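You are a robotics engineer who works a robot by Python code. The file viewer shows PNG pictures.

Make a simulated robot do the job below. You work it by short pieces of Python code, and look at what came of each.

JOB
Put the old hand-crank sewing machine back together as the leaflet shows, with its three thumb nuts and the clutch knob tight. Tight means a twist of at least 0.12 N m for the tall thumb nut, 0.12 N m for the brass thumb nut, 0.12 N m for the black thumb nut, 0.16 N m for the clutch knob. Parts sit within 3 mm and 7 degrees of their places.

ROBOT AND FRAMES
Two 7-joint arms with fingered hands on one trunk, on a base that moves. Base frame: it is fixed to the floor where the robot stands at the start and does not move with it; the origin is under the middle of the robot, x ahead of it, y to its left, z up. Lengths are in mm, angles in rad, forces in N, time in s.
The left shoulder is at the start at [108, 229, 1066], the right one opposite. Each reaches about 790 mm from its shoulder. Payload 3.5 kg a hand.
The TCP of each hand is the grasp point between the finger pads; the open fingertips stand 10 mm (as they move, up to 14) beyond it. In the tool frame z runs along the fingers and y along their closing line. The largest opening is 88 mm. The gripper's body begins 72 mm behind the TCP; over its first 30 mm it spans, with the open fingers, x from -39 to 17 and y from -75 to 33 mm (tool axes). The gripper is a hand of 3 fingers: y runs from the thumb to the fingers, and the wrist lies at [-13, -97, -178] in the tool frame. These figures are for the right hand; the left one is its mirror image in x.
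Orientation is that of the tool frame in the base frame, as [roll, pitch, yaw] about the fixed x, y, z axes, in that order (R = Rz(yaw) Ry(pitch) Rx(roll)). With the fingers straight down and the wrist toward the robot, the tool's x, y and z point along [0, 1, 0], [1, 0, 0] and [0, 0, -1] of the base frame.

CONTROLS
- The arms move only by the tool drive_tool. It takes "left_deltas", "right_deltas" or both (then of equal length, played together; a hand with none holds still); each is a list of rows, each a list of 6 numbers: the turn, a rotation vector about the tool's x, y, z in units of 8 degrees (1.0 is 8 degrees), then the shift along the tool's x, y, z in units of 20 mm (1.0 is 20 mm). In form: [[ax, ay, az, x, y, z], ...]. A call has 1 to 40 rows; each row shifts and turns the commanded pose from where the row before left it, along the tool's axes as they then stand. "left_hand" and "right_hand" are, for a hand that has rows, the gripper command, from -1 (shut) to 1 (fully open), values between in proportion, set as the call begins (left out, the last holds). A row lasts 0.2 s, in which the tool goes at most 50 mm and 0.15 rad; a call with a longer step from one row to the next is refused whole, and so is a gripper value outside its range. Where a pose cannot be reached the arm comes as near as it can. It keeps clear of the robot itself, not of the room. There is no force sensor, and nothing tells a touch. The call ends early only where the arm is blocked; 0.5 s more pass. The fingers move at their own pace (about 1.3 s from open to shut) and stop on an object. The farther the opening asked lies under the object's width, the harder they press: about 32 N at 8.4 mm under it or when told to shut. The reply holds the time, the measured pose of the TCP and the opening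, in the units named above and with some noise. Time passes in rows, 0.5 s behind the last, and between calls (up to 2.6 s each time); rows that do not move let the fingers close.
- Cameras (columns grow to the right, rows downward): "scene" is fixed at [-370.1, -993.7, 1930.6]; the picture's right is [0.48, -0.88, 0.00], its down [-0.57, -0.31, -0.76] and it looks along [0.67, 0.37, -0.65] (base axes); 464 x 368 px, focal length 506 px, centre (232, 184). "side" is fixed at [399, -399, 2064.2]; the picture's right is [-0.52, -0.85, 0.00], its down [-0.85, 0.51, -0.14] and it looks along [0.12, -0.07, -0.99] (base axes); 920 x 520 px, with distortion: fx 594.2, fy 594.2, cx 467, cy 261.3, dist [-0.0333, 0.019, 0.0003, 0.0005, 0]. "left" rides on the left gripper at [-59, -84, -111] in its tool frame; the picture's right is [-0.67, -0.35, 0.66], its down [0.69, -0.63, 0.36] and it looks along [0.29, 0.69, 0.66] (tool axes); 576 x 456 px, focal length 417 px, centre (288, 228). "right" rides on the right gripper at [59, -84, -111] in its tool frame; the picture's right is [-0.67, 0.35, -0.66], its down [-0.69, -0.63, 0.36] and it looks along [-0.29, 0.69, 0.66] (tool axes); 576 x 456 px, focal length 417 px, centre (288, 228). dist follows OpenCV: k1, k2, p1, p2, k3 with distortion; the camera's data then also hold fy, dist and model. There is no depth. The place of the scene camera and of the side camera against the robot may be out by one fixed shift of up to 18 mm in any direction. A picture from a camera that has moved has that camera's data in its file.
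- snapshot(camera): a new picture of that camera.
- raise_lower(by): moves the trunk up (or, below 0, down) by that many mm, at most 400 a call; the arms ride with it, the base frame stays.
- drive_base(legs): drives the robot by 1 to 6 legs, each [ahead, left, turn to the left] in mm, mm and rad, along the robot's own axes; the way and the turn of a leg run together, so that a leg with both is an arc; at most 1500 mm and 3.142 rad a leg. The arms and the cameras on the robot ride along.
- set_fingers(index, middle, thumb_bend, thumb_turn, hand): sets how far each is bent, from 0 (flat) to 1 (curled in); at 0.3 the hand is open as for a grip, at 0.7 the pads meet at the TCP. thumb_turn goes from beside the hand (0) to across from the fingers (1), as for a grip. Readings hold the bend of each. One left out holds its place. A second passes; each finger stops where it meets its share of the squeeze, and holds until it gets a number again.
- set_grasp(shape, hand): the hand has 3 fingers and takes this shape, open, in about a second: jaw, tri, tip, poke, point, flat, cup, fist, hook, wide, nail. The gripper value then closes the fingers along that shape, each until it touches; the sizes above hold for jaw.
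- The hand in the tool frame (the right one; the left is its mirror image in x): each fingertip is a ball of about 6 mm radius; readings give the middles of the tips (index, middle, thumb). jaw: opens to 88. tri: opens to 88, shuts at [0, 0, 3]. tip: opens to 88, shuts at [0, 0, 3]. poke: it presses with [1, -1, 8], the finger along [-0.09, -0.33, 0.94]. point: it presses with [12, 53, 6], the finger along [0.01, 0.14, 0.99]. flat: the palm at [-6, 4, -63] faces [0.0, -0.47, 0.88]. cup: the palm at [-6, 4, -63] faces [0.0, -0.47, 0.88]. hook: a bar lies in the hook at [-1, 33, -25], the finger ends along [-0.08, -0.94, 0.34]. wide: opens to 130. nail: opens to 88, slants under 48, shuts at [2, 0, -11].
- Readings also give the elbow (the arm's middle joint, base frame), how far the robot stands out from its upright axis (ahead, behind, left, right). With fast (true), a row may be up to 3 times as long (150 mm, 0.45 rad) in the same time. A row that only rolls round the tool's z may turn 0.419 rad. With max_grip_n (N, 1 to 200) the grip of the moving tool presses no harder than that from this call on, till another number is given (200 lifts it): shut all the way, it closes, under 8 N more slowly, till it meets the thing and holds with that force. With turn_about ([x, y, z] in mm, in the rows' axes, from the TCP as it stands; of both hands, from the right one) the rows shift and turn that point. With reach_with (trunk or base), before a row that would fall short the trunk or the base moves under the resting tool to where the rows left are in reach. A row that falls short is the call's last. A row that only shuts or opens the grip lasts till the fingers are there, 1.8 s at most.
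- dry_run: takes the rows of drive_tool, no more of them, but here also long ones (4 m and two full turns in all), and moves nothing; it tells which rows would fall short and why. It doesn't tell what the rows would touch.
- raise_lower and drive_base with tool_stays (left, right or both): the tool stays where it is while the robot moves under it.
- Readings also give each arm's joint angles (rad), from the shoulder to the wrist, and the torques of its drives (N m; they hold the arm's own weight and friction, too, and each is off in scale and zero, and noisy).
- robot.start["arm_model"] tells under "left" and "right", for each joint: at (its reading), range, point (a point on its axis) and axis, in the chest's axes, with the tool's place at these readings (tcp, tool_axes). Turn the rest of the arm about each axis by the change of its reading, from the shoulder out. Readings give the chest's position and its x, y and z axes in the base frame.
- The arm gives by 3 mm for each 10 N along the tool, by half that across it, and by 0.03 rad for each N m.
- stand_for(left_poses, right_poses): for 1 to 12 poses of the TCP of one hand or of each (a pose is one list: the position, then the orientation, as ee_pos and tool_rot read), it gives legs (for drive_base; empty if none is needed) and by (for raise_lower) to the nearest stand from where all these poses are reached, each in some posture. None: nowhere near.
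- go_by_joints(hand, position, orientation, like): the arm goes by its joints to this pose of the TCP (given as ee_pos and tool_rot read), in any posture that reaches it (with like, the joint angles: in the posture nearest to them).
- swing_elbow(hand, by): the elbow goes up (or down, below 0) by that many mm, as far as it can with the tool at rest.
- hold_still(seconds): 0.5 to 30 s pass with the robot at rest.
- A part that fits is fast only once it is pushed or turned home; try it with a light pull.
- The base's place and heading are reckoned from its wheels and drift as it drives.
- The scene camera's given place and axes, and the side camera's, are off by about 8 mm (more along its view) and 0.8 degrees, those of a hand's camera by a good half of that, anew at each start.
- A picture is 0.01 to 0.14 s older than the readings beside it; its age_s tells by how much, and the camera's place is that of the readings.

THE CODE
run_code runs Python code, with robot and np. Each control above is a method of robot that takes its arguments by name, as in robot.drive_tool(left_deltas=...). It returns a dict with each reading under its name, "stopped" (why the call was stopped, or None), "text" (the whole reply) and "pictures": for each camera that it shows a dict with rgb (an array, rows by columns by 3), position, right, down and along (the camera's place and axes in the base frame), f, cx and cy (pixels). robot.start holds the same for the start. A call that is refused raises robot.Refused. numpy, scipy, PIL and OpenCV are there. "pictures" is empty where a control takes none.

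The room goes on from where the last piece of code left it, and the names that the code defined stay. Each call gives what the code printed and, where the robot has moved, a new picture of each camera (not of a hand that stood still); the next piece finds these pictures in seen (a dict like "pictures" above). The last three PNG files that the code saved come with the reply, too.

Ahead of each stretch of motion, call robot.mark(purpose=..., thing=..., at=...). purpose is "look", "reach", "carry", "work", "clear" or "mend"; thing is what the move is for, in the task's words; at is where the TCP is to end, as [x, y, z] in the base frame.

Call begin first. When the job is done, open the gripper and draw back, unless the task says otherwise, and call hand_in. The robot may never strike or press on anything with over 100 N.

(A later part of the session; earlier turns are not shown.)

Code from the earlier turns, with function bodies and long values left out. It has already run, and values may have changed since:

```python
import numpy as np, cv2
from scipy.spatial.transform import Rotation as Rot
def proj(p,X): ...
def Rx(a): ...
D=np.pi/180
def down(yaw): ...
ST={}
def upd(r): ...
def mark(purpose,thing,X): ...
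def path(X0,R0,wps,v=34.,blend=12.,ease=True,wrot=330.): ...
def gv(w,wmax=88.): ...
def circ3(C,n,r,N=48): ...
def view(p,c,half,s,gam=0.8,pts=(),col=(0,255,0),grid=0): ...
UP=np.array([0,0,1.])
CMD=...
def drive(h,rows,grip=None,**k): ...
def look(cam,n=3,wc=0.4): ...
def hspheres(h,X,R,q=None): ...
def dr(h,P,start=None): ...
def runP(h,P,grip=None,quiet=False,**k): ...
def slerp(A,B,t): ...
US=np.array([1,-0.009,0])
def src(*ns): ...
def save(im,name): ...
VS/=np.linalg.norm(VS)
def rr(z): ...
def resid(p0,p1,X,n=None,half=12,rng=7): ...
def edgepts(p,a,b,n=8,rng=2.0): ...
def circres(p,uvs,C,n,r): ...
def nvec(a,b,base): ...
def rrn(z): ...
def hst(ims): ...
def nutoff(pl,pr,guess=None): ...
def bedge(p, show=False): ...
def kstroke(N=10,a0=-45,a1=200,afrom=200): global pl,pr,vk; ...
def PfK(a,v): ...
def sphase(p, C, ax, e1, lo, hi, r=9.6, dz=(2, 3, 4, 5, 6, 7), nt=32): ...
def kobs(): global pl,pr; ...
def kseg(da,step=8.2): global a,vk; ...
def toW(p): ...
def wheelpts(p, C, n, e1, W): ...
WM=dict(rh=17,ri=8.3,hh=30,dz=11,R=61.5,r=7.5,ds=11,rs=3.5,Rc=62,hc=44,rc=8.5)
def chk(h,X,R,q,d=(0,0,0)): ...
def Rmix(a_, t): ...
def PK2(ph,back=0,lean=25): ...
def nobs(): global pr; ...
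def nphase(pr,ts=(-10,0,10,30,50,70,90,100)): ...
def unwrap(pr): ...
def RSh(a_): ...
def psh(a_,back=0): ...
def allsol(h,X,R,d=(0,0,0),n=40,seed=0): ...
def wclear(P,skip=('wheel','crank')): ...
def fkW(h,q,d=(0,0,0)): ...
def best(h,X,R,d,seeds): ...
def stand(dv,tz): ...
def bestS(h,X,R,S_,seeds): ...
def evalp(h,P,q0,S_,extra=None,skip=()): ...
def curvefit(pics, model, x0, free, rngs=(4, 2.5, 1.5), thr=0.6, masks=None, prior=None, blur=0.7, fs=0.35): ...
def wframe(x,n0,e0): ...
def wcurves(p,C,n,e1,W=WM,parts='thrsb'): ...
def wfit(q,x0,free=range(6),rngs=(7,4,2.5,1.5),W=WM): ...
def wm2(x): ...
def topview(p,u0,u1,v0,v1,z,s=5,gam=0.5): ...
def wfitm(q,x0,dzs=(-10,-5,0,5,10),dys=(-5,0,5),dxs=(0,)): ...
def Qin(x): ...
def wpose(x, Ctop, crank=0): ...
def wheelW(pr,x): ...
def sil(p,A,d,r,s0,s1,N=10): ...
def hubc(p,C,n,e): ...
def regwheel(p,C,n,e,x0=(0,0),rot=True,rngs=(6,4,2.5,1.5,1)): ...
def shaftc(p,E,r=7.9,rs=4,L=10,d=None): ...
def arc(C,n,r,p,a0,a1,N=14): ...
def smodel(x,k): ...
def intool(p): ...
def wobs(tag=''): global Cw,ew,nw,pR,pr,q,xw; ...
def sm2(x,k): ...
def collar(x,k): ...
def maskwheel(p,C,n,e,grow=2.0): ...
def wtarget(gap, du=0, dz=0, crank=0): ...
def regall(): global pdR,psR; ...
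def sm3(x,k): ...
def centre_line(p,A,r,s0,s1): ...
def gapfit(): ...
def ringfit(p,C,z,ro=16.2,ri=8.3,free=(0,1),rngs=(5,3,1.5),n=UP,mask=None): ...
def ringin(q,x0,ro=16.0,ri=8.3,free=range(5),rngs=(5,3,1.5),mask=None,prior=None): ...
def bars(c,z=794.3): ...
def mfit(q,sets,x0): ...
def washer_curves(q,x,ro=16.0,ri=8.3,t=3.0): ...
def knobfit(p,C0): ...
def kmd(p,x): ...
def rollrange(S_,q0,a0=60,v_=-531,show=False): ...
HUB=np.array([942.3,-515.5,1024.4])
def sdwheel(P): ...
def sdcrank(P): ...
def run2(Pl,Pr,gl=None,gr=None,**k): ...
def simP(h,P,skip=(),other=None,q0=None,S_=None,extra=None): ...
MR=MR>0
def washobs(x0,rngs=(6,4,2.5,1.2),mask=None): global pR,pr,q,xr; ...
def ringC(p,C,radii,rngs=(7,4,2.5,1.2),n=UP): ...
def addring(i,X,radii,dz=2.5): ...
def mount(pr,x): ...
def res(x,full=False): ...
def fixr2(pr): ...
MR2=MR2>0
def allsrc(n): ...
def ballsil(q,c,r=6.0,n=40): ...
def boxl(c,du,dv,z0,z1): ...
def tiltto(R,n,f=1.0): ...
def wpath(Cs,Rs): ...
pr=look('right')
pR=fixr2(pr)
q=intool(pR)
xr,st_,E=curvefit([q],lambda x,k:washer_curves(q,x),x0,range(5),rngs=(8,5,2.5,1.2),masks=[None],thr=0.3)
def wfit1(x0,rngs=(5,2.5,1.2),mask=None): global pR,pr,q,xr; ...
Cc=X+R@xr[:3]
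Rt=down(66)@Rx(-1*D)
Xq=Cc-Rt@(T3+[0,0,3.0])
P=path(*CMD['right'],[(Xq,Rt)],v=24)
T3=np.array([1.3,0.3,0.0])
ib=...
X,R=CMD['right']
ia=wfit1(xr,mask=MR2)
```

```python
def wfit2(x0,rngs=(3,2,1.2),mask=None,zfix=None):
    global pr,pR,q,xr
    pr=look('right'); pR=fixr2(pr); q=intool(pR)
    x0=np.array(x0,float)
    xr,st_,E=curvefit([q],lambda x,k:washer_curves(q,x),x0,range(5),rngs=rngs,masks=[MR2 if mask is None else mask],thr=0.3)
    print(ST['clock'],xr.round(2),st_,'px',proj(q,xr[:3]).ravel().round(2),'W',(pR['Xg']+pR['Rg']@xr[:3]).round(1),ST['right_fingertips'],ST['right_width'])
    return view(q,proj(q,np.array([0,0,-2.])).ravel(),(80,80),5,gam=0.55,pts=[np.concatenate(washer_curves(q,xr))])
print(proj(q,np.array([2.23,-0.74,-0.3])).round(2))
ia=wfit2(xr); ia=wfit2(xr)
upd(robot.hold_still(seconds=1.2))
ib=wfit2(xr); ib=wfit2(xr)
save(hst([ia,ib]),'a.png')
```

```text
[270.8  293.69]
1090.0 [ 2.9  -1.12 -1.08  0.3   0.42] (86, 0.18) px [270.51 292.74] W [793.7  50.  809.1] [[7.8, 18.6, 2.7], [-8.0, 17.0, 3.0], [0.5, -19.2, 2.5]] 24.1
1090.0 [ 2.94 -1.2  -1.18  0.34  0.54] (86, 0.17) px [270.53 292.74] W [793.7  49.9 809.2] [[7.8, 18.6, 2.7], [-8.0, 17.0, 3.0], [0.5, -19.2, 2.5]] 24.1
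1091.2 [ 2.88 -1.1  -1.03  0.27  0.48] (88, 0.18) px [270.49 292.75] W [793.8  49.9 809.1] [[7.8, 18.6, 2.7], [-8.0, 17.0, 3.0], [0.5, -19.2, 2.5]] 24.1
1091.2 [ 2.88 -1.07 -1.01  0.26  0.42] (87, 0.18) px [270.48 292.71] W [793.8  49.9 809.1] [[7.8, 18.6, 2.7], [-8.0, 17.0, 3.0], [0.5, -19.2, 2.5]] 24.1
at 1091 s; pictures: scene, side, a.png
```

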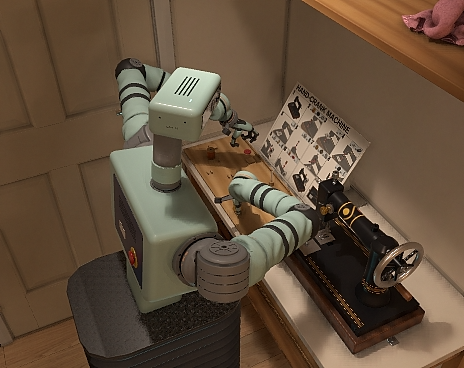

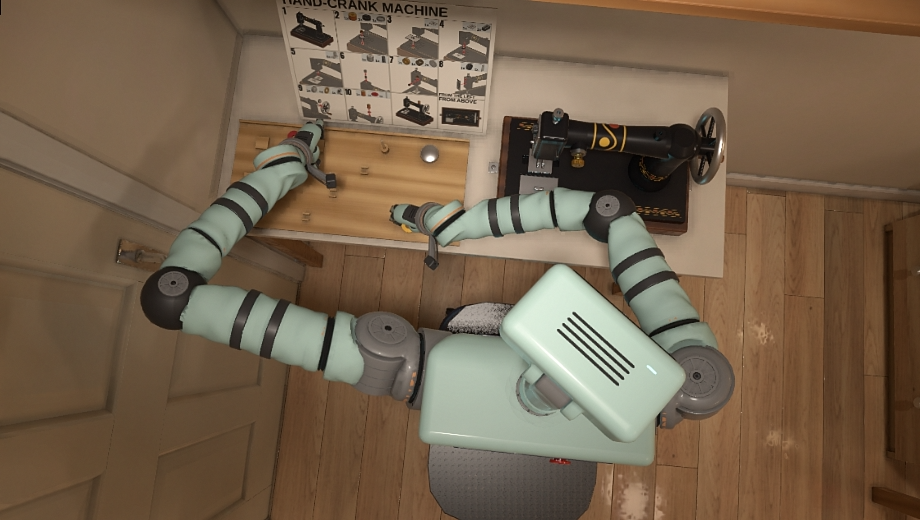

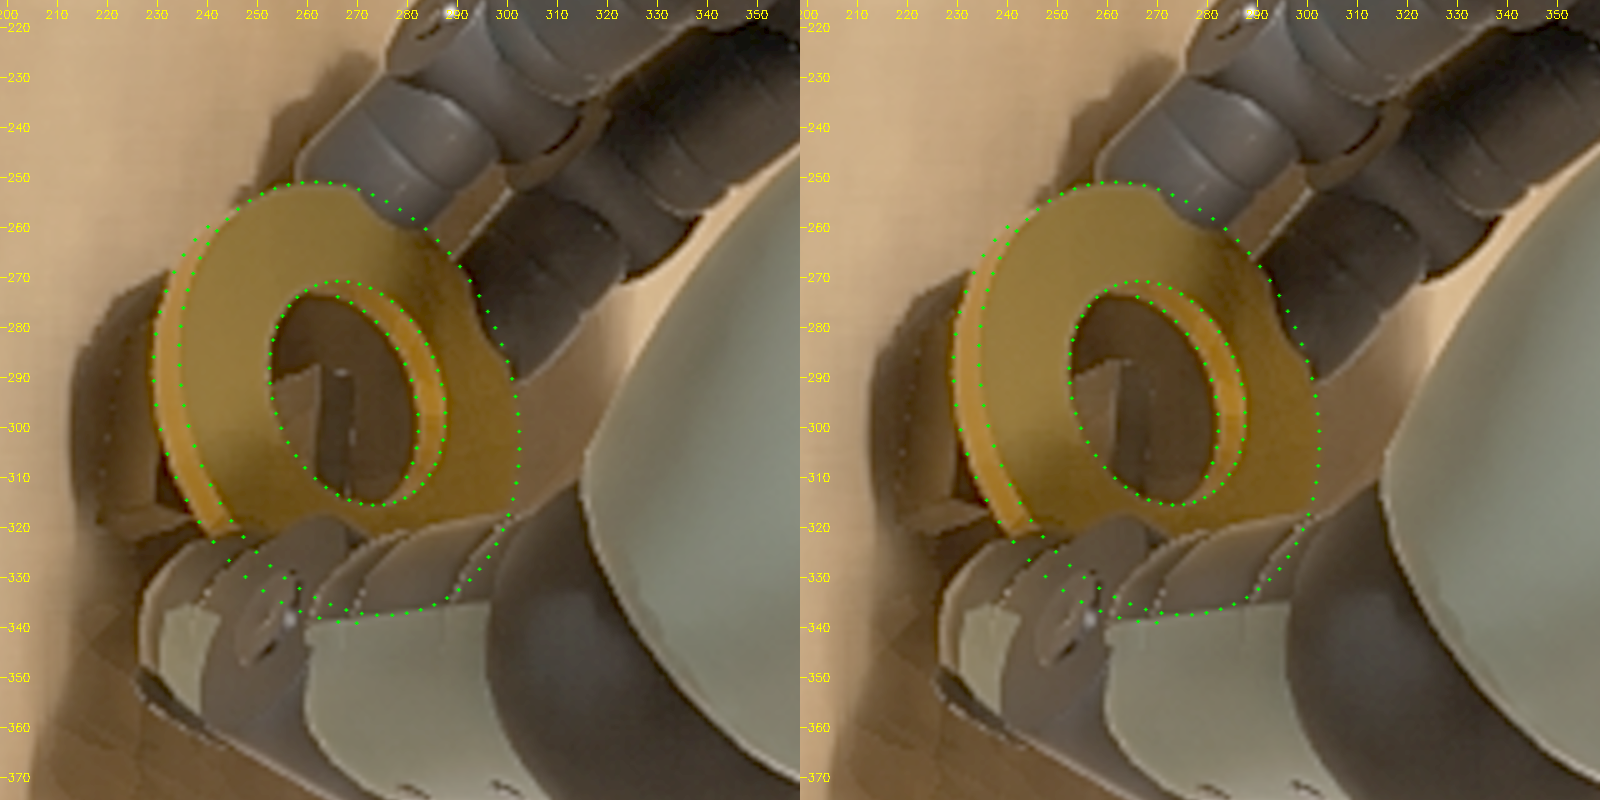

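```python
TWs=np.array([2.4,-0.45,-0.35]); X0,R0=CMD['right']
print(US,VS,HUB)
for a_ in(55,65,75):
    Re=RSh(a_); print(a_,Re.round(2).tolist())
    Ce=HUB-VS*36; Xe=Ce-Re@TWs
    wps=[(X0+[-3,-8,45],slerp(R0,Re,0.08)),(np.array([779,-130,968.]),slerp(R0,Re,0.75)),(np.array([797,-572,1015.]),Re),(Xe-VS*42-US*25,Re),(Xe,Re)]
    P=path(X0,R0,wps,v=42,blend=45)
    Q,m,e,b=simP('right',P,skip=('board',),other=hspheres('left',*CMD['left']))
    simP('right',P+path(Xe,Re,[(Xe+VS*33,Re)],v=8),skip=('board',))
```

```text
[ 1.   -0.01  0.  ] [0.01 1.   0.  ] [ 942.3 -515.5 1024.4]
55 [[-0.57, 0.82, 0.01], [0.01, -0.01, 1.0], [0.82, 0.57, 0.0]]
right rows 27 err 0.2 dq 0.19 m 0.21 q [ 0.45  1.2  -0.51  1.3  -0.12  1.36  1.74] 
    clear [(11.4, 'shaft', 0, 26), (27.7, 'table', 1, 0), (28.6, 'wheel', 19, 3), (34.6, 'crank', 3, 26)] other 127
right rows 34 err 0.2 dq 0.19 m 0.21 q [ 0.43  1.18 -0.51  1.41 -0.08  1.23  1.74] 
    clear [(-4.5, 'shaft', 0, 31), (1.8, 'wheel', 0, 33), (10.1, 'pillar', 1, 33), (26.1, 'crank', 6, 33), (27.7, 'table', 1, 0), (28.1, 'arm', 0, 33)] 
65 [[-0.42, 0.91, 0.01], [0.0, -0.01, 1.0], [0.91, 0.42, 0.0]]
right rows 27 err 0.1 dq 0.21 m 0.17 q [ 0.42  1.27 -0.52  1.38 -0.08  1.23  1.93] 
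    clear [(12.0, 'shaft', 0, 26), (27.9, 'table', 1, 0), (28.4, 'wheel', 19, 3)] other 127
right rows 34 err 0.1 dq 0.21 m 0.17 q [ 0.41  1.25 -0.52  1.48 -0.03  1.1   1.93] 
    clear [(-3.2, 'shaft', 0, 31), (1.8, 'wheel', 0, 33), (10.4, 'pillar', 1, 33), (27.9, 'table', 1, 0), (28.2, 'arm', 0, 33), (32.4, 'crank', 6, 33)] 
75 [[-0.26, 0.97, 0.01], [0.0, -0.01, 1.0], [0.97, 0.26, 0.0]]
right rows 27 err 0.1 dq 0.23 m 0.13 q [ 0.4   1.34 -0.54  1.44 -0.05  1.12  2.12] 
    clear [(12.7, 'shaft', 0, 26), (28.0, 'table', 1, 0), (28.1, 'wheel', 19, 3)] other 126
right rows 34 err 0.1 dq 0.23 m 0.13 q [ 0.39  1.32 -0.53  1.55 -0.01  0.99  2.12] 
    clear [(-2.0, 'shaft', 0, 31), (1.8, 'wheel', 0, 33), (10.6, 'pillar', 0, 33), (28.0, 'table', 1, 0), (28.4, 'arm', 0, 33), (32.8, 'crank', 5, 33)]
at 1091 s; pictures: none, as the robot has not moved
```

```python
a_=62; Re=RSh(a_); Ce=HUB-VS*36; Xe=Ce-Re@TWs
wps=[(X0+[-3,-8,45],slerp(R0,Re,0.08)),(np.array([779,-130,968.]),slerp(R0,Re,0.75)),(np.array([797,-572,1015.]),Re),(Xe-VS*42-US*25,Re),(Xe,Re)]
P=path(X0,R0,wps,v=40,blend=45)
Q,m,e,b=simP('right',P,skip=('board',))
t_=dr('right',P)['text']; print(t_[:100])
if t_.startswith('every row'):
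    mark('carry','brass washer',HUB-VS*3-Re@TWs)
    runP('right',P)
    ia=wfit2(xr)
    save(hst([view(pr,(250,290),(160,160),3.5,gam=0.6),ia]),'a.png')
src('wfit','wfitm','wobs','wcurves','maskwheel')
```

```text
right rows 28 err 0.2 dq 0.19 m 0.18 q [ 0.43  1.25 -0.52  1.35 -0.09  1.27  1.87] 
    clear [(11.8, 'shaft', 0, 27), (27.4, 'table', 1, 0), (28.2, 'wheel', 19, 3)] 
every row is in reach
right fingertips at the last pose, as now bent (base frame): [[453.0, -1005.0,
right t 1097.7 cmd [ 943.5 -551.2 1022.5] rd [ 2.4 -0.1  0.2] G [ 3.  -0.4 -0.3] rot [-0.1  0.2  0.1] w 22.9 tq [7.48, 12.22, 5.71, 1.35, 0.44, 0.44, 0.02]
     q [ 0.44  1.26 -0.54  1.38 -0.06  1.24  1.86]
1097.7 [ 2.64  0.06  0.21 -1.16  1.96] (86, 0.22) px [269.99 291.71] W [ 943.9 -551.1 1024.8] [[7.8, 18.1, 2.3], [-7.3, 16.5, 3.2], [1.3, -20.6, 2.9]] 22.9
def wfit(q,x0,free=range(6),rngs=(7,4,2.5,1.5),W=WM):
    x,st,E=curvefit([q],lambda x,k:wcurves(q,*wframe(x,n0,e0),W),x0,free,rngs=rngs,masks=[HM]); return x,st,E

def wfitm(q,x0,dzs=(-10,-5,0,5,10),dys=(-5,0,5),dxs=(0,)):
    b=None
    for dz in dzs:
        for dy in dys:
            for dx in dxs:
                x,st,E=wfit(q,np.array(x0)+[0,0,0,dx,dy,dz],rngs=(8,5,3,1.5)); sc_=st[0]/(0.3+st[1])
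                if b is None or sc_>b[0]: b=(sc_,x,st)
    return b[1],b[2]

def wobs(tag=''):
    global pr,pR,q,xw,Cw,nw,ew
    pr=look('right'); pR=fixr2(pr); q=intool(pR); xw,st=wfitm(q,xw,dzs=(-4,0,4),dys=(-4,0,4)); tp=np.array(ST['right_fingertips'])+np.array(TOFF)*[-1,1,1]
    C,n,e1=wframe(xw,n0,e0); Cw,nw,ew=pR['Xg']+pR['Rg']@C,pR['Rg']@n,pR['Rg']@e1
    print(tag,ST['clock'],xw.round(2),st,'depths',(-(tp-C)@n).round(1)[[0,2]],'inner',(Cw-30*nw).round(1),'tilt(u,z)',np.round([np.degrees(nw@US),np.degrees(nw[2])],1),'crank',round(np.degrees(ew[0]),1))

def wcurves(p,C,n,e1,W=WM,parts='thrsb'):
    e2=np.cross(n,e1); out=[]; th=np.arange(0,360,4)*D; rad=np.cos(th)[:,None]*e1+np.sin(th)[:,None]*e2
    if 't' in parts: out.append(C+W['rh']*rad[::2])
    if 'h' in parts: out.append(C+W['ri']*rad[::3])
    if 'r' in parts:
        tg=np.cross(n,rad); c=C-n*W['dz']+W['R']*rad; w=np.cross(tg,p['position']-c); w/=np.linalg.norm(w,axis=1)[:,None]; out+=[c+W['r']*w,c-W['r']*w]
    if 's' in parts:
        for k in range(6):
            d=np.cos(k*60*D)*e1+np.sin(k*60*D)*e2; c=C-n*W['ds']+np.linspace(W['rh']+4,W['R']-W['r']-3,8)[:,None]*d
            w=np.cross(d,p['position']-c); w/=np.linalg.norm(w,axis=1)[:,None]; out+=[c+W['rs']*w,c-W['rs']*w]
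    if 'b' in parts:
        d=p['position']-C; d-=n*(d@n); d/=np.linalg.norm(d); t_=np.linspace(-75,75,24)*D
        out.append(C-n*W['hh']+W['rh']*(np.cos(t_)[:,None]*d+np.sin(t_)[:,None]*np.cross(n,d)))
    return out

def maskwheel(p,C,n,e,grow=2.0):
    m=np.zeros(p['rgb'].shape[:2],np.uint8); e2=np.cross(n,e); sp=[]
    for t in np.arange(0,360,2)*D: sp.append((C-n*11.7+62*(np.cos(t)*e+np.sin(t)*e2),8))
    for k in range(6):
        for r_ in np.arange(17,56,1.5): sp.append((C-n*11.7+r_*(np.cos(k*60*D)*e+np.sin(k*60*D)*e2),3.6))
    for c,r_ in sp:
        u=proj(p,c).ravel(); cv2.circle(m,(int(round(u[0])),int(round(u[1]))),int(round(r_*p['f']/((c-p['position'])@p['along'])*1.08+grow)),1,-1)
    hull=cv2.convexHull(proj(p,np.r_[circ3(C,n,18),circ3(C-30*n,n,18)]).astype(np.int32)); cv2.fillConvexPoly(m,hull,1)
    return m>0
at 1098 s; pictures: scene, right, side, a.png
```

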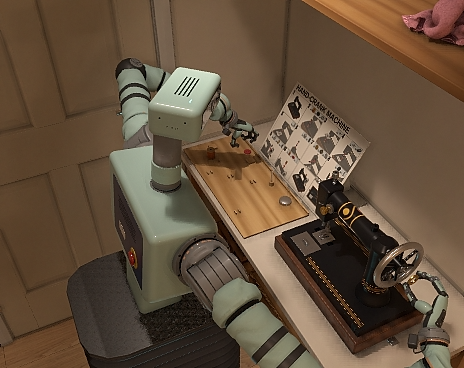

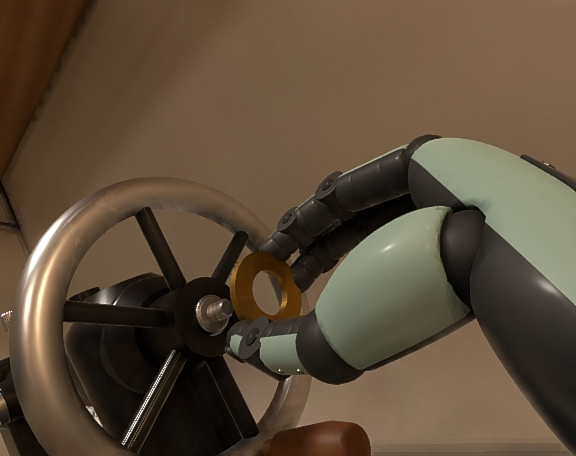

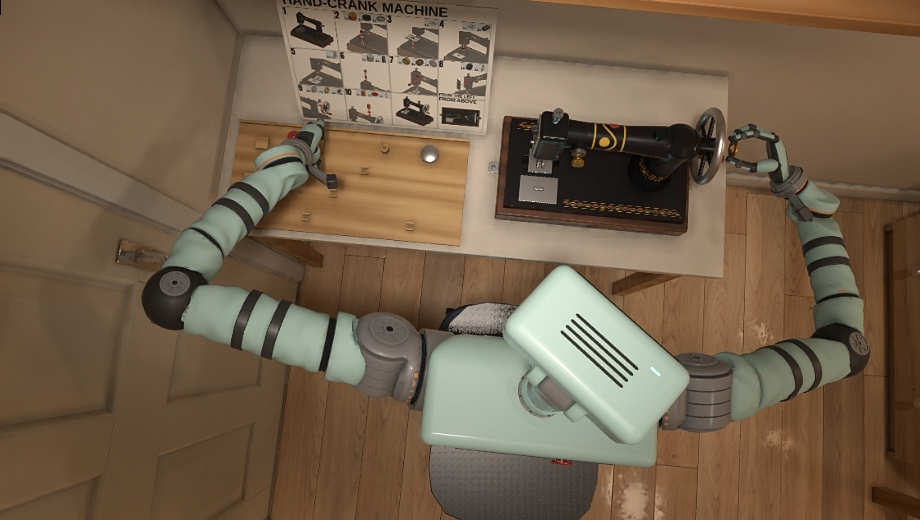

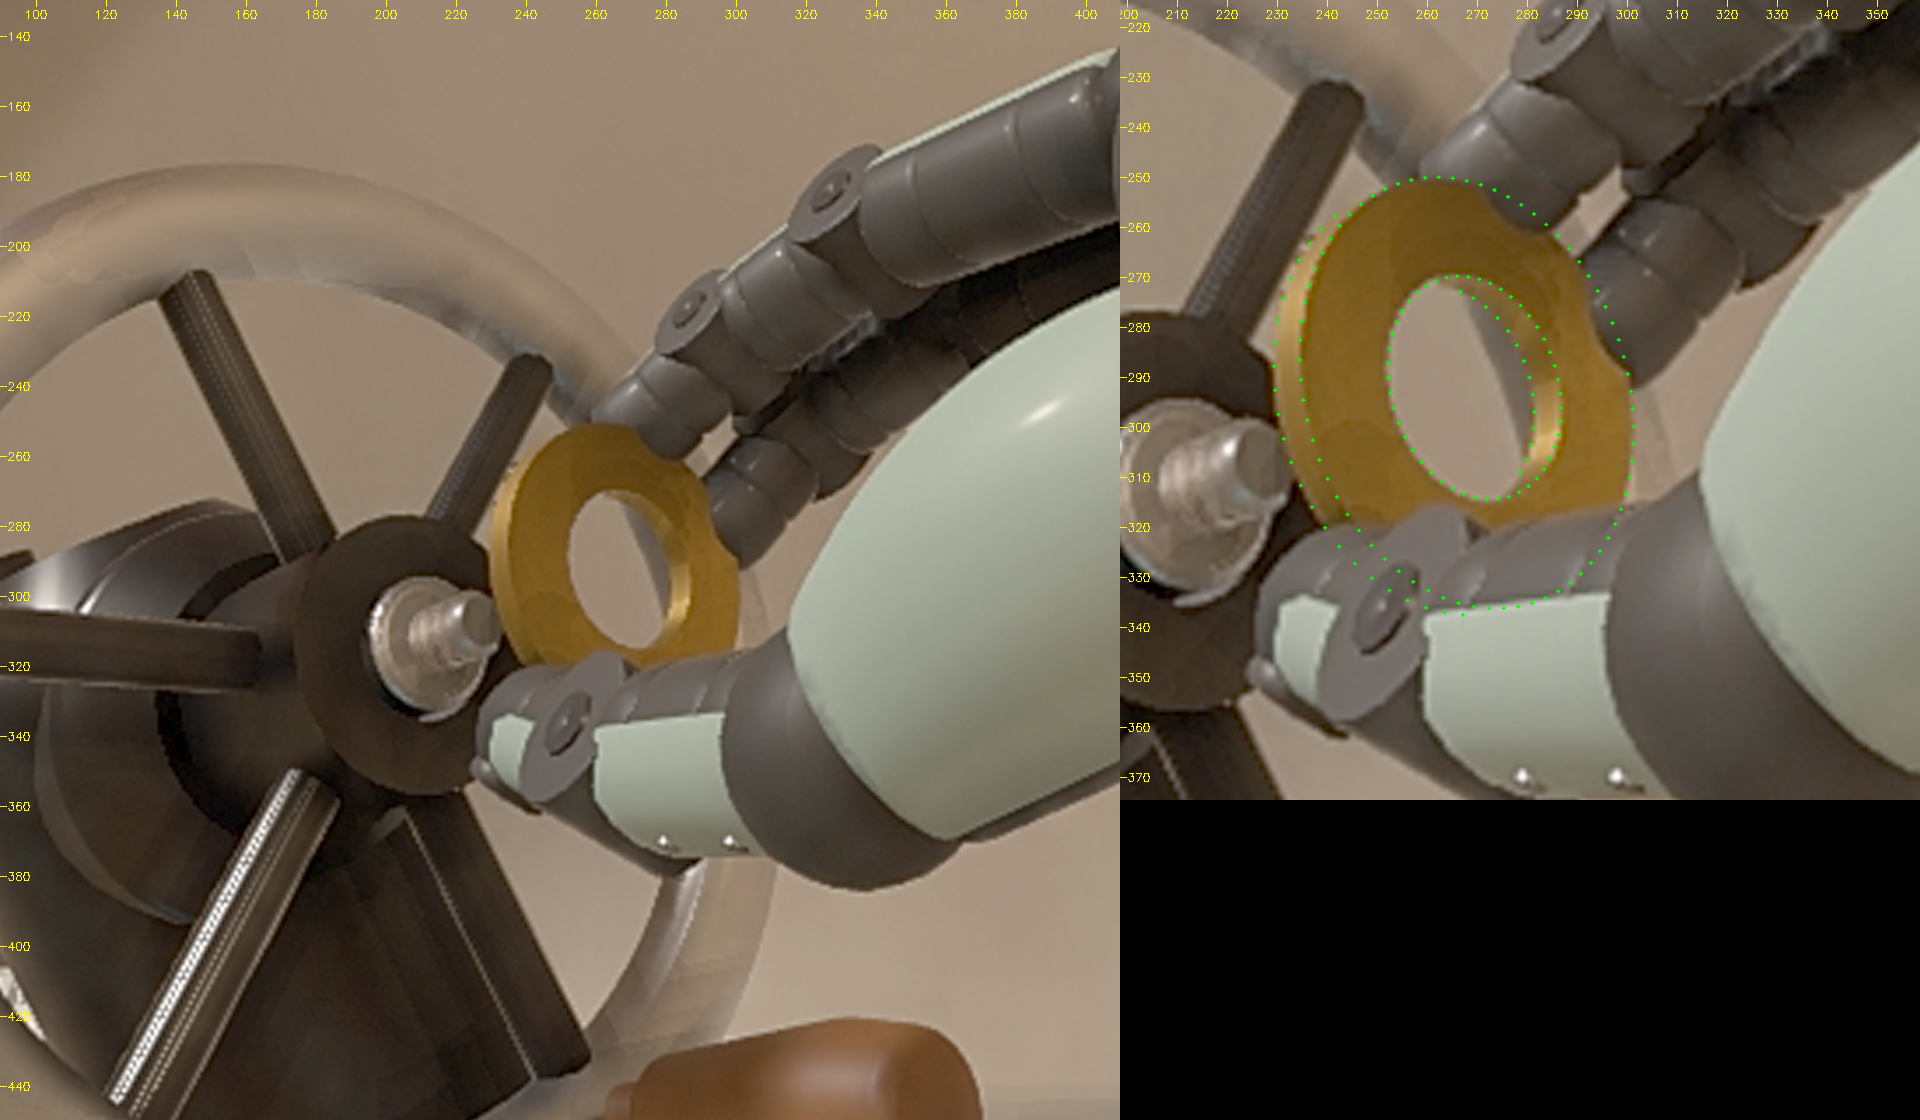

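```python
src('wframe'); print(WM)
def hubmodel(q,x,parts='trsb'):
    Rr=Rot.from_rotvec(np.array(x[3:6])*D).as_matrix(); n=Rr@HN0; e=Rr@HE0; C=np.array(x[:3])
    return wcurves(q,C,n,e,parts=parts)
def stubcurves(q,x):
    Rr=Rot.from_rotvec(np.array(x[3:6])*D).as_matrix(); n=Rr@HN0; C=np.array(x[:3])
    return [circ3(C+n*3.3,n,7.2,40),circ3(C+n*13.3,n,3.6,24),arc(C,n,8.0,q,-80,80,16)]
Xg,Rg=pR['Xg'],pR['Rg']; HN0=Rg.T@(-VS); HE0=Rg.T@(-UP)
x0=np.r_[Rg.T@(HUB-Xg),0,0,0]
HMW=np.zeros((456,576),np.uint8)
cv2.fillPoly(HMW,[np.array([(226,258),(258,244),(268,225),(330,168),(410,130),(576,130),(576,456),(470,456),(440,345),(350,388),(270,384),(222,355),(224,325),(232,318)])],1)
cv2.fillPoly(HMW,[np.array([(255,456),(262,425),(350,415),(375,456)])],1); HMW=HMW>0
xh,st_,E=curvefit([q],lambda x,k:hubmodel(q,x),x0,range(6),rngs=(8,5,3,1.5),masks=[HMW],thr=0.5)
print(x0.round(1),xh.round(2),st_,'W',(Xg+Rg@xh[:3]).round(1),'n',(Rg@Rot.from_rotvec(xh[3:]*D).as_matrix()@HN0).round(3))
save(hst([view(q,(170,320),(170,150),3.5,gam=0.6,pts=[np.concatenate(hubmodel(q,xh))]),view(q,(215,312),(40,40),10,gam=0.6,pts=[np.concatenate(stubcurves(q,xh))])]),'a.png')
```

```text
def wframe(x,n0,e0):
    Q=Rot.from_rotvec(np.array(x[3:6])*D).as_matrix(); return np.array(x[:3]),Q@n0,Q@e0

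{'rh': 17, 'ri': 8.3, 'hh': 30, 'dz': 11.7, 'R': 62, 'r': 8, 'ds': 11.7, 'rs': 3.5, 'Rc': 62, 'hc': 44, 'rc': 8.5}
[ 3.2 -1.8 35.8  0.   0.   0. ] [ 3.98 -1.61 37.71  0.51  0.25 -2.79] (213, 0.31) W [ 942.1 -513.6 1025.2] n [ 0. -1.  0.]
at 1098 s; pictures: a.png
```

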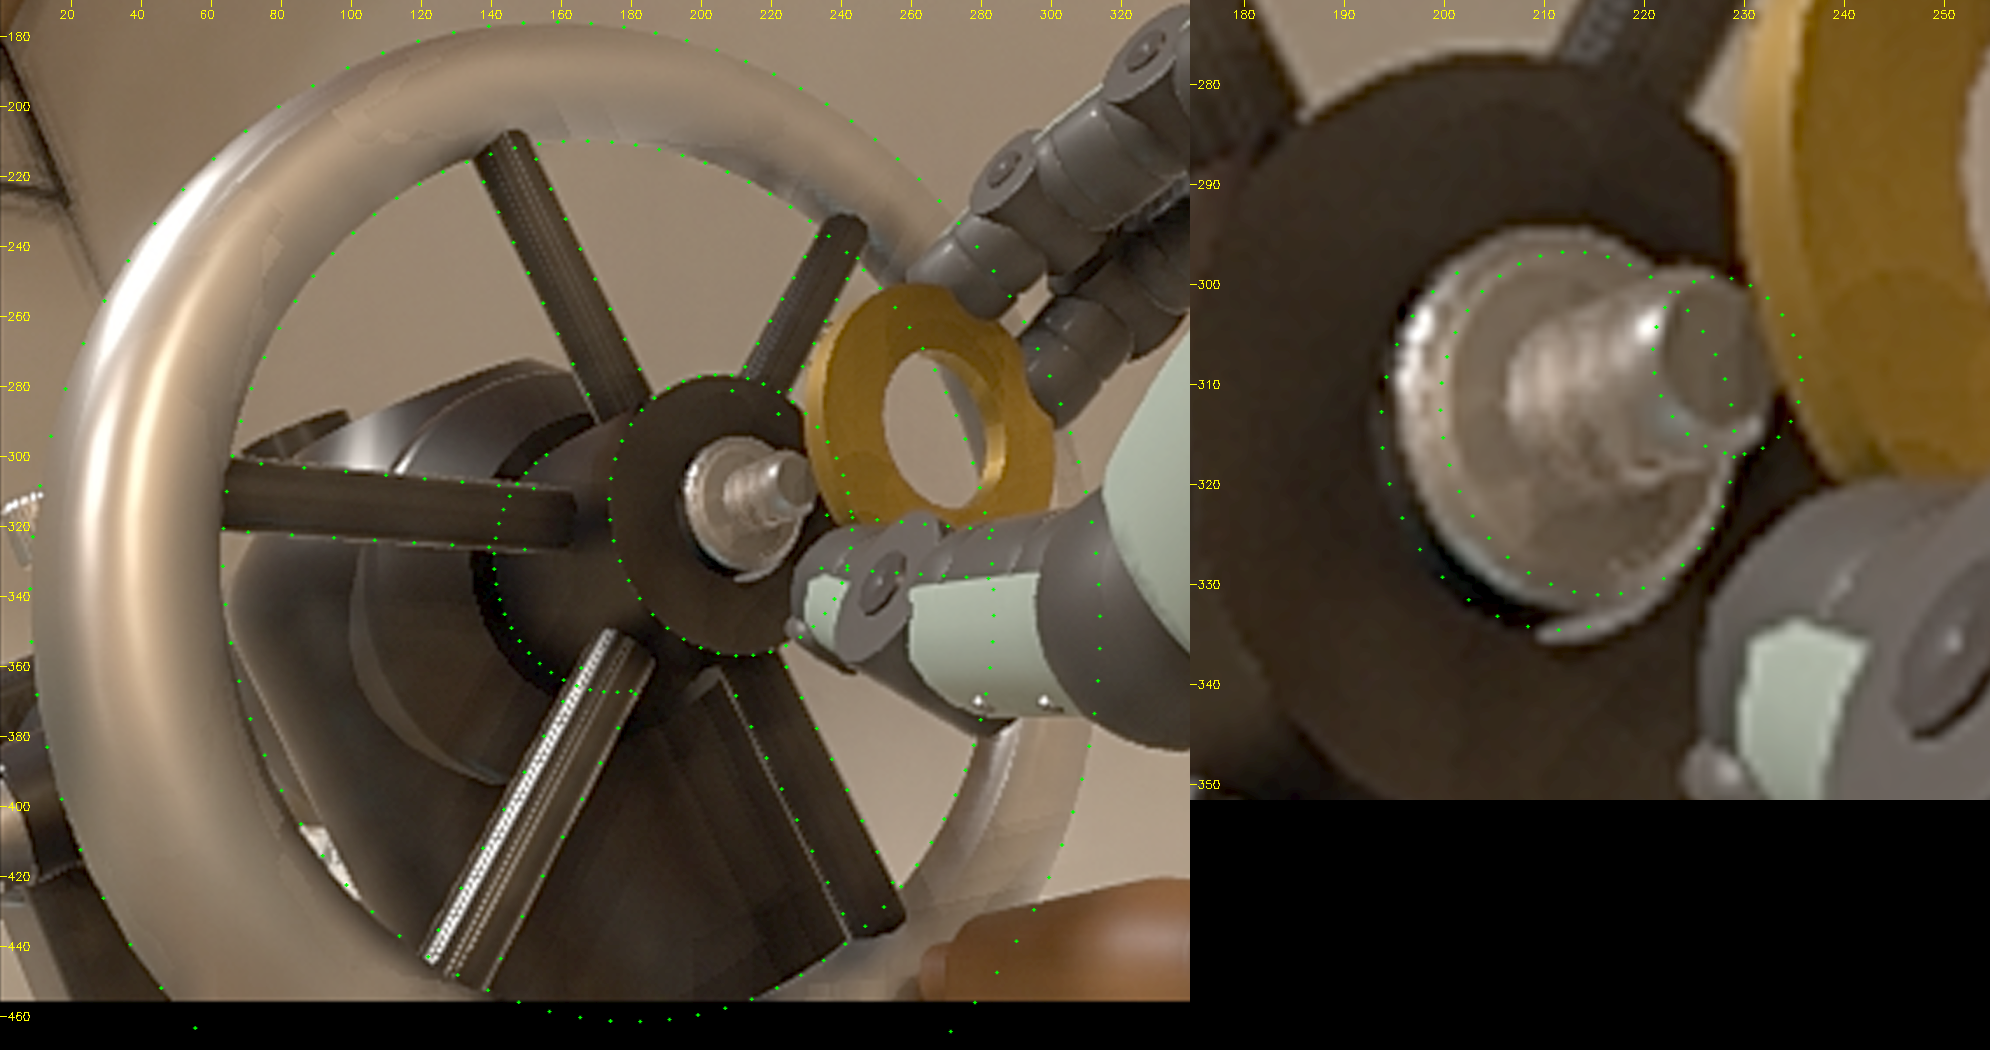

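```python
X,R=CMD['right']; Cs_=np.array([2.5,0.1,0.2])
dR=Rot.from_rotvec(np.array([1.2,-1.2,0])*D).as_matrix()
nH=Rot.from_rotvec(xh[3:]*D).as_matrix()@HN0
Hc=xh[:3]+np.array([0.3,0.16,0])
def wpose(gap): 
    Rn=R@dR; return X+R@(Hc+nH*(gap+3))-Rn@Cs_,Rn
P=path(X,R,[wpose(20),wpose(5.8)],v=8,blend=4)
runP('right',P)
ia=wfit2(xr)
Xg,Rg=pR['Xg'],pR['Rg']; HN0=Rg.T@(-VS); HE0=Rg.T@(-UP)
x0=np.r_[Cs_+[0,0,8.8],0.5,0.25,-2.8]
xh,st_,E=curvefit([q],lambda x,k:hubmodel(q,x,'rs'),x0,range(6),rngs=(8,5,3,1.5),masks=[HMW],thr=0.5)
print(xh.round(2),st_,'W',(Xg+Rg@xh[:3]).round(1))
save(hst([view(q,(200,310),(170,150),3,gam=0.6,pts=[np.concatenate(hubmodel(q,xh))]),view(q,(265,295),(45,45),10,gam=0.6,pts=[np.concatenate(stubcurves(q,xh)),np.concatenate(washer_curves(q,xr))])]),'a.png')
```

```text
right t 1099.4 cmd [ 941.6 -522.5 1023.3] rd [ 1.9  0.2 -0.7] G [ 1.2 -0.6 -1. ] rot [0.1 0.2 0.1] w 22.9 tq [7.43, 11.93, 5.82, 1.4, 0.4, 0.5, 0.01]
     q [ 0.42  1.26 -0.54  1.48 -0.03  1.13  1.86]
1099.4 [ 2.76 -1.09 -1.12  1.12  1.84] (73, 0.19) px [270.87 292.89] W [ 940.3 -523.7 1024.8] [[7.8, 18.1, 2.3], [-7.3, 16.5, 3.2], [0.1, -19.5, 3.5]] 22.9
[ 2.71  1.9   9.44  0.69  0.27 -2.91] (152, 0.37) W [ 942.9 -513.1 1025.8]
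at 1099 s; pictures: scene, right, side, a.png
```

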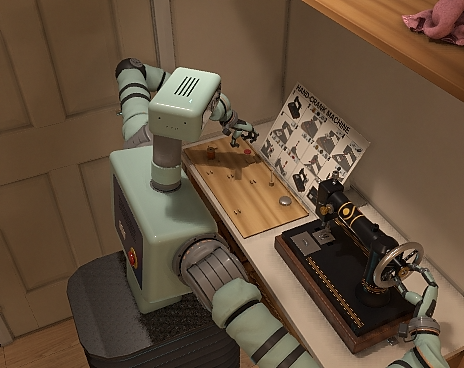

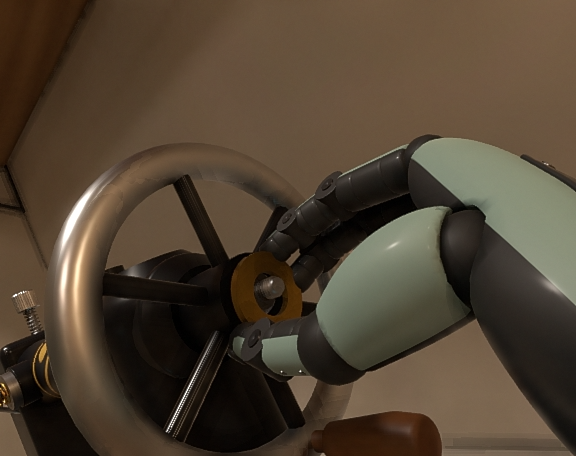

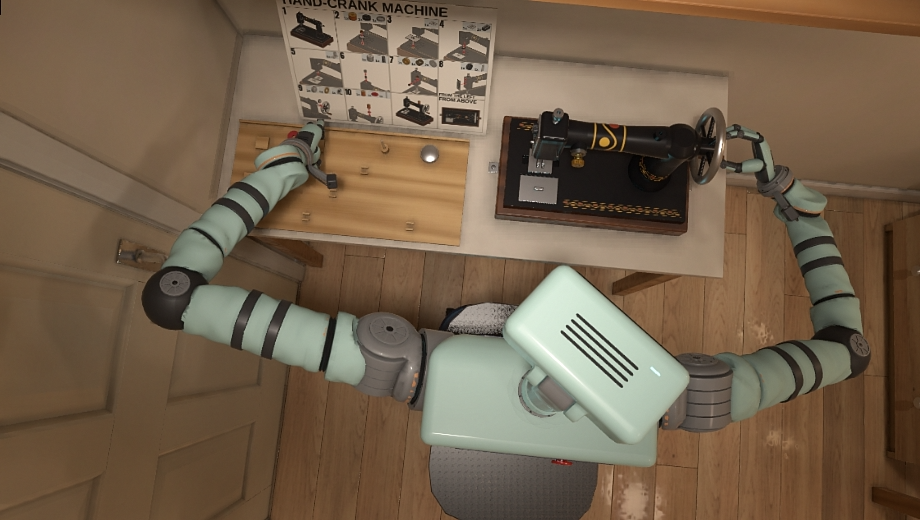

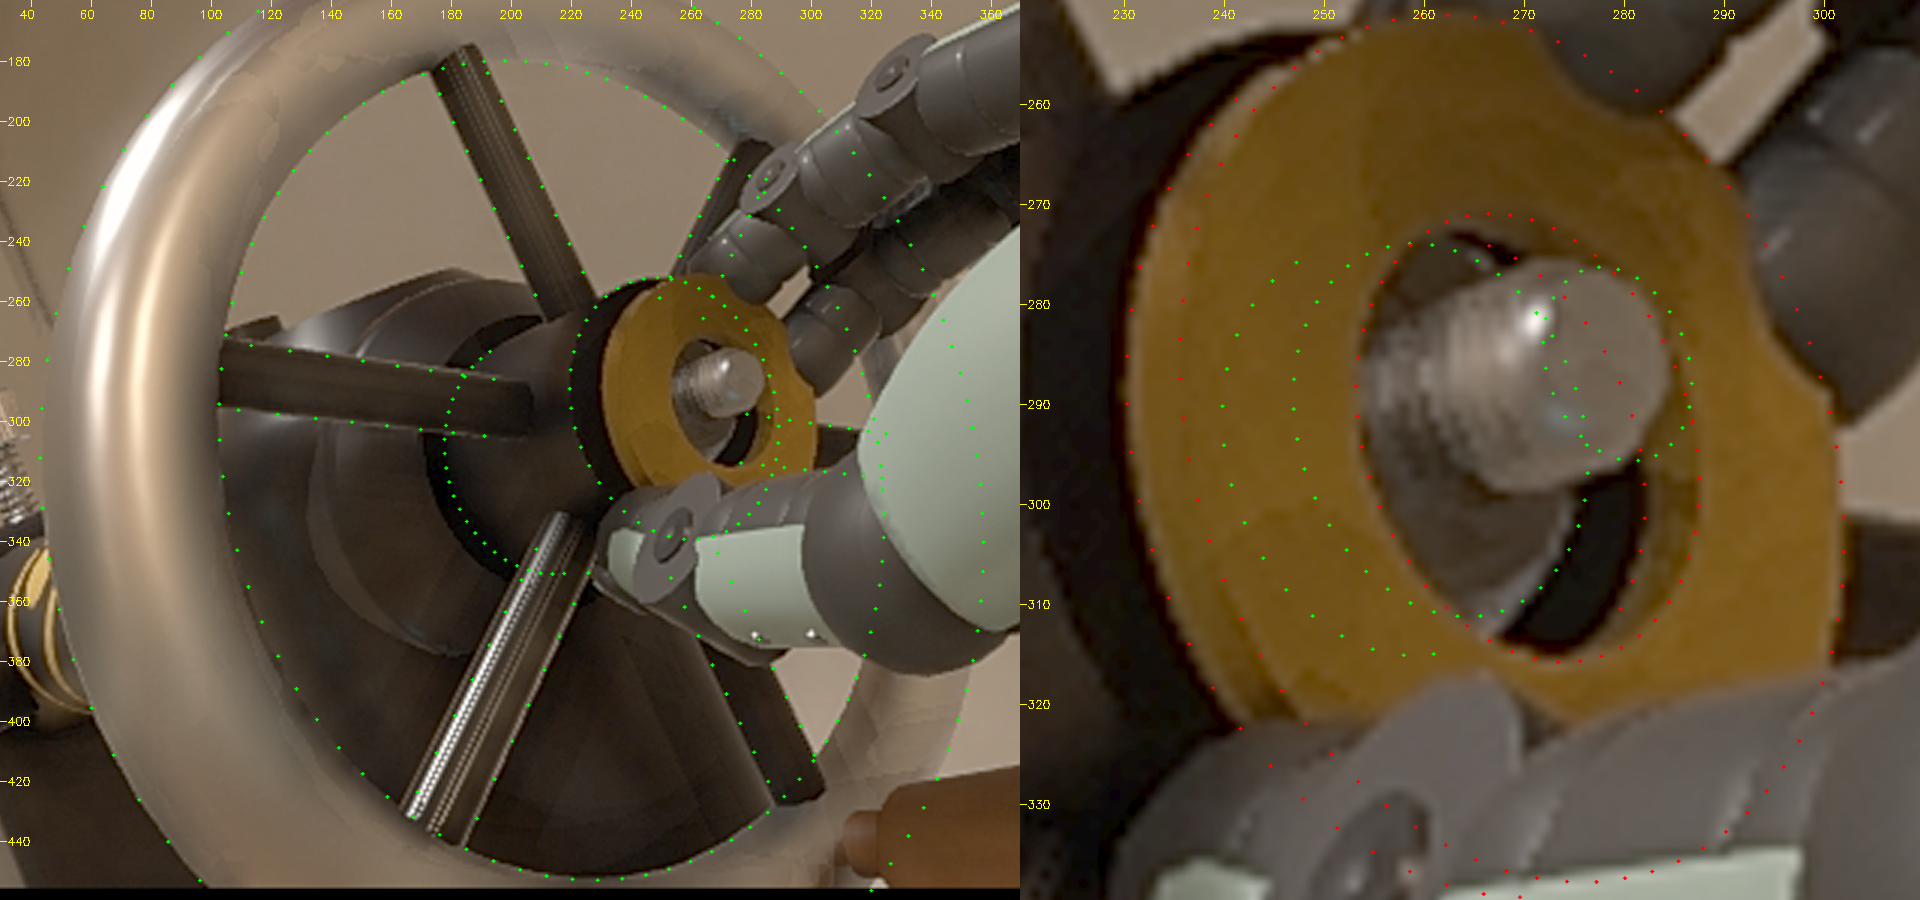

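```python
def hubobs(x0,parts='rs'):
    global xh,HN0,HE0
    Xg,Rg=pR['Xg'],pR['Rg']; HN0=Rg.T@(-VS); HE0=Rg.T@(-UP)
    xh,st_,E=curvefit([q],lambda x,k:hubmodel(q,x,parts),x0,range(6),rngs=(8,5,3,1.5),masks=[HMW],thr=0.5)
    print('hub',xh.round(2),st_,'W',(Xg+Rg@xh[:3]).round(1))
X,R=CMD['right']
runP('right',[(X+R@np.array([0.6,1.7,0.6]),R),(X+R@np.array([0.85,2.3,1.8]),R)])
ia=wfit2(xr); hubobs(xh-np.r_[0.85,2.3,1.8,0,0,0])
save(view(q,(265,295),(50,50),12,gam=0.5,pts=[np.concatenate(stubcurves(q,xh)),np.concatenate(washer_curves(q,xr))]),'a.png')
```

```text
right t 1100.1 cmd [ 943.3 -520.6 1025.1] rd [ 0.7 -3.1 -0.8] G [ 1.1 -2.7 -0.1] rot [ 0.   0.2 -0.1] w 23.0 tq [8.41, 10.58, 5.95, 2.43, 0.43, 0.49, 0.02]
     q [ 0.43  1.26 -0.54  1.48 -0.03  1.12  1.87]
1100.1 [ 3.38 -1.2  -1.23 -1.01  1.07] (76, 0.19) px [269.79 291.92] W [ 941.1 -523.5 1027.3] [[5.9, 16.8, 3.3], [-7.2, 14.8, 2.8], [0.1, -19.5, 3.5]] 23.0
hub [ 1.44 -0.67  8.12  0.86  0.5  -2.81] (143, 0.44) W [ 942.5 -514.2 1025.6]
at 1100 s; pictures: scene, side, a.png
```

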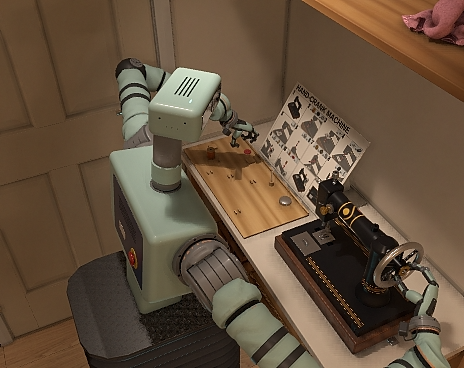

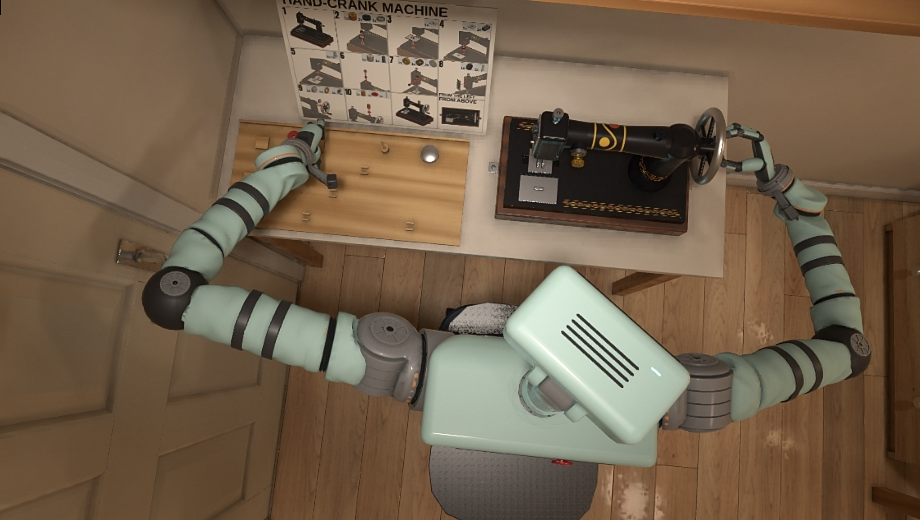

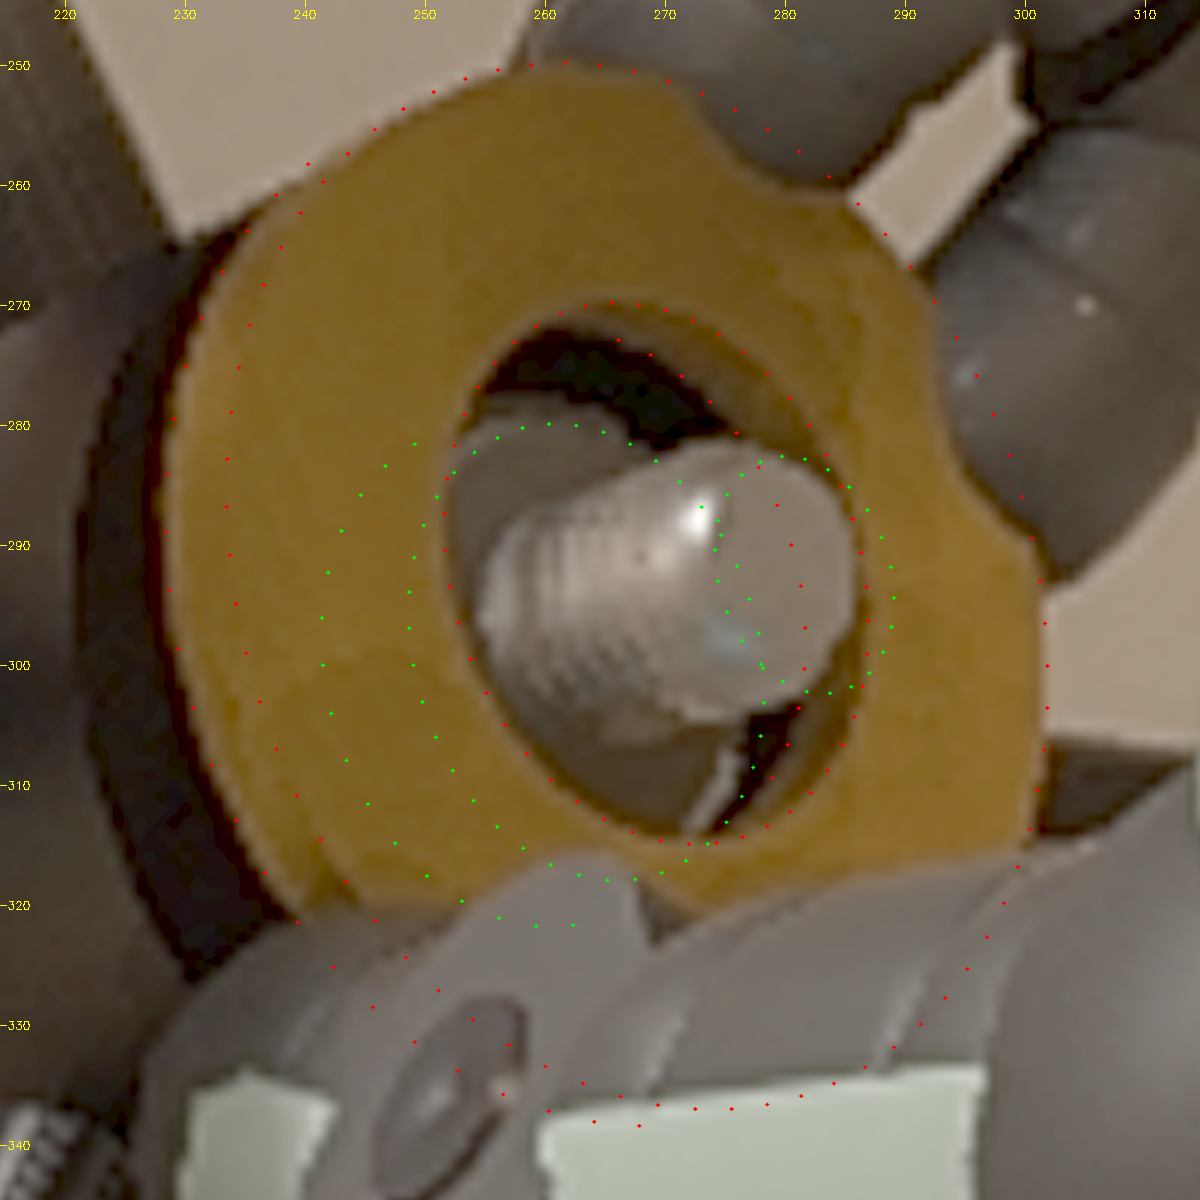

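```python
X,R=CMD['right']
runP('right',[(X-VS*2.6-UP*1.0,R),(X-VS*3.0-UP*3.0+US*0.3,R),(X-VS*3.0-UP*4.5+US*0.5,R)])
ia=wfit2(xr); hubobs(xh+np.r_[4,2,1,0,0,0])
save(view(q,(265,295),(50,50),10,gam=0.5,pts=[np.concatenate(stubcurves(q,xh)),np.concatenate(washer_curves(q,xr))]),'a.png')
```

```text
right t 1100.9 cmd [ 943.7 -523.6 1020.6] rd [-0.2 -0.2 -1.6] G [1.9 0.5 0.6] rot [0.1 0.2 0. ] w 23.0 tq [7.2, 11.22, 5.86, 1.79, 0.46, 0.4, -0.03]
     q [ 0.43  1.26 -0.55  1.47 -0.04  1.14  1.86]
1100.9 [ 3.09 -0.82 -1.01 -0.91  3.58] (82, 0.18) px [270.37 291.84] W [ 942.1 -524.5 1022.7] [[7.7, 18.5, 3.3], [-7.1, 16.0, 3.7], [0.1, -19.5, 3.5]] 23.0
hub [ 5.37  1.41  9.84  0.34 -0.18 -2.68] (151, 0.31) W [ 943.  -513.6 1025.4]
at 1101 s; pictures: scene, right, side, a.png
```

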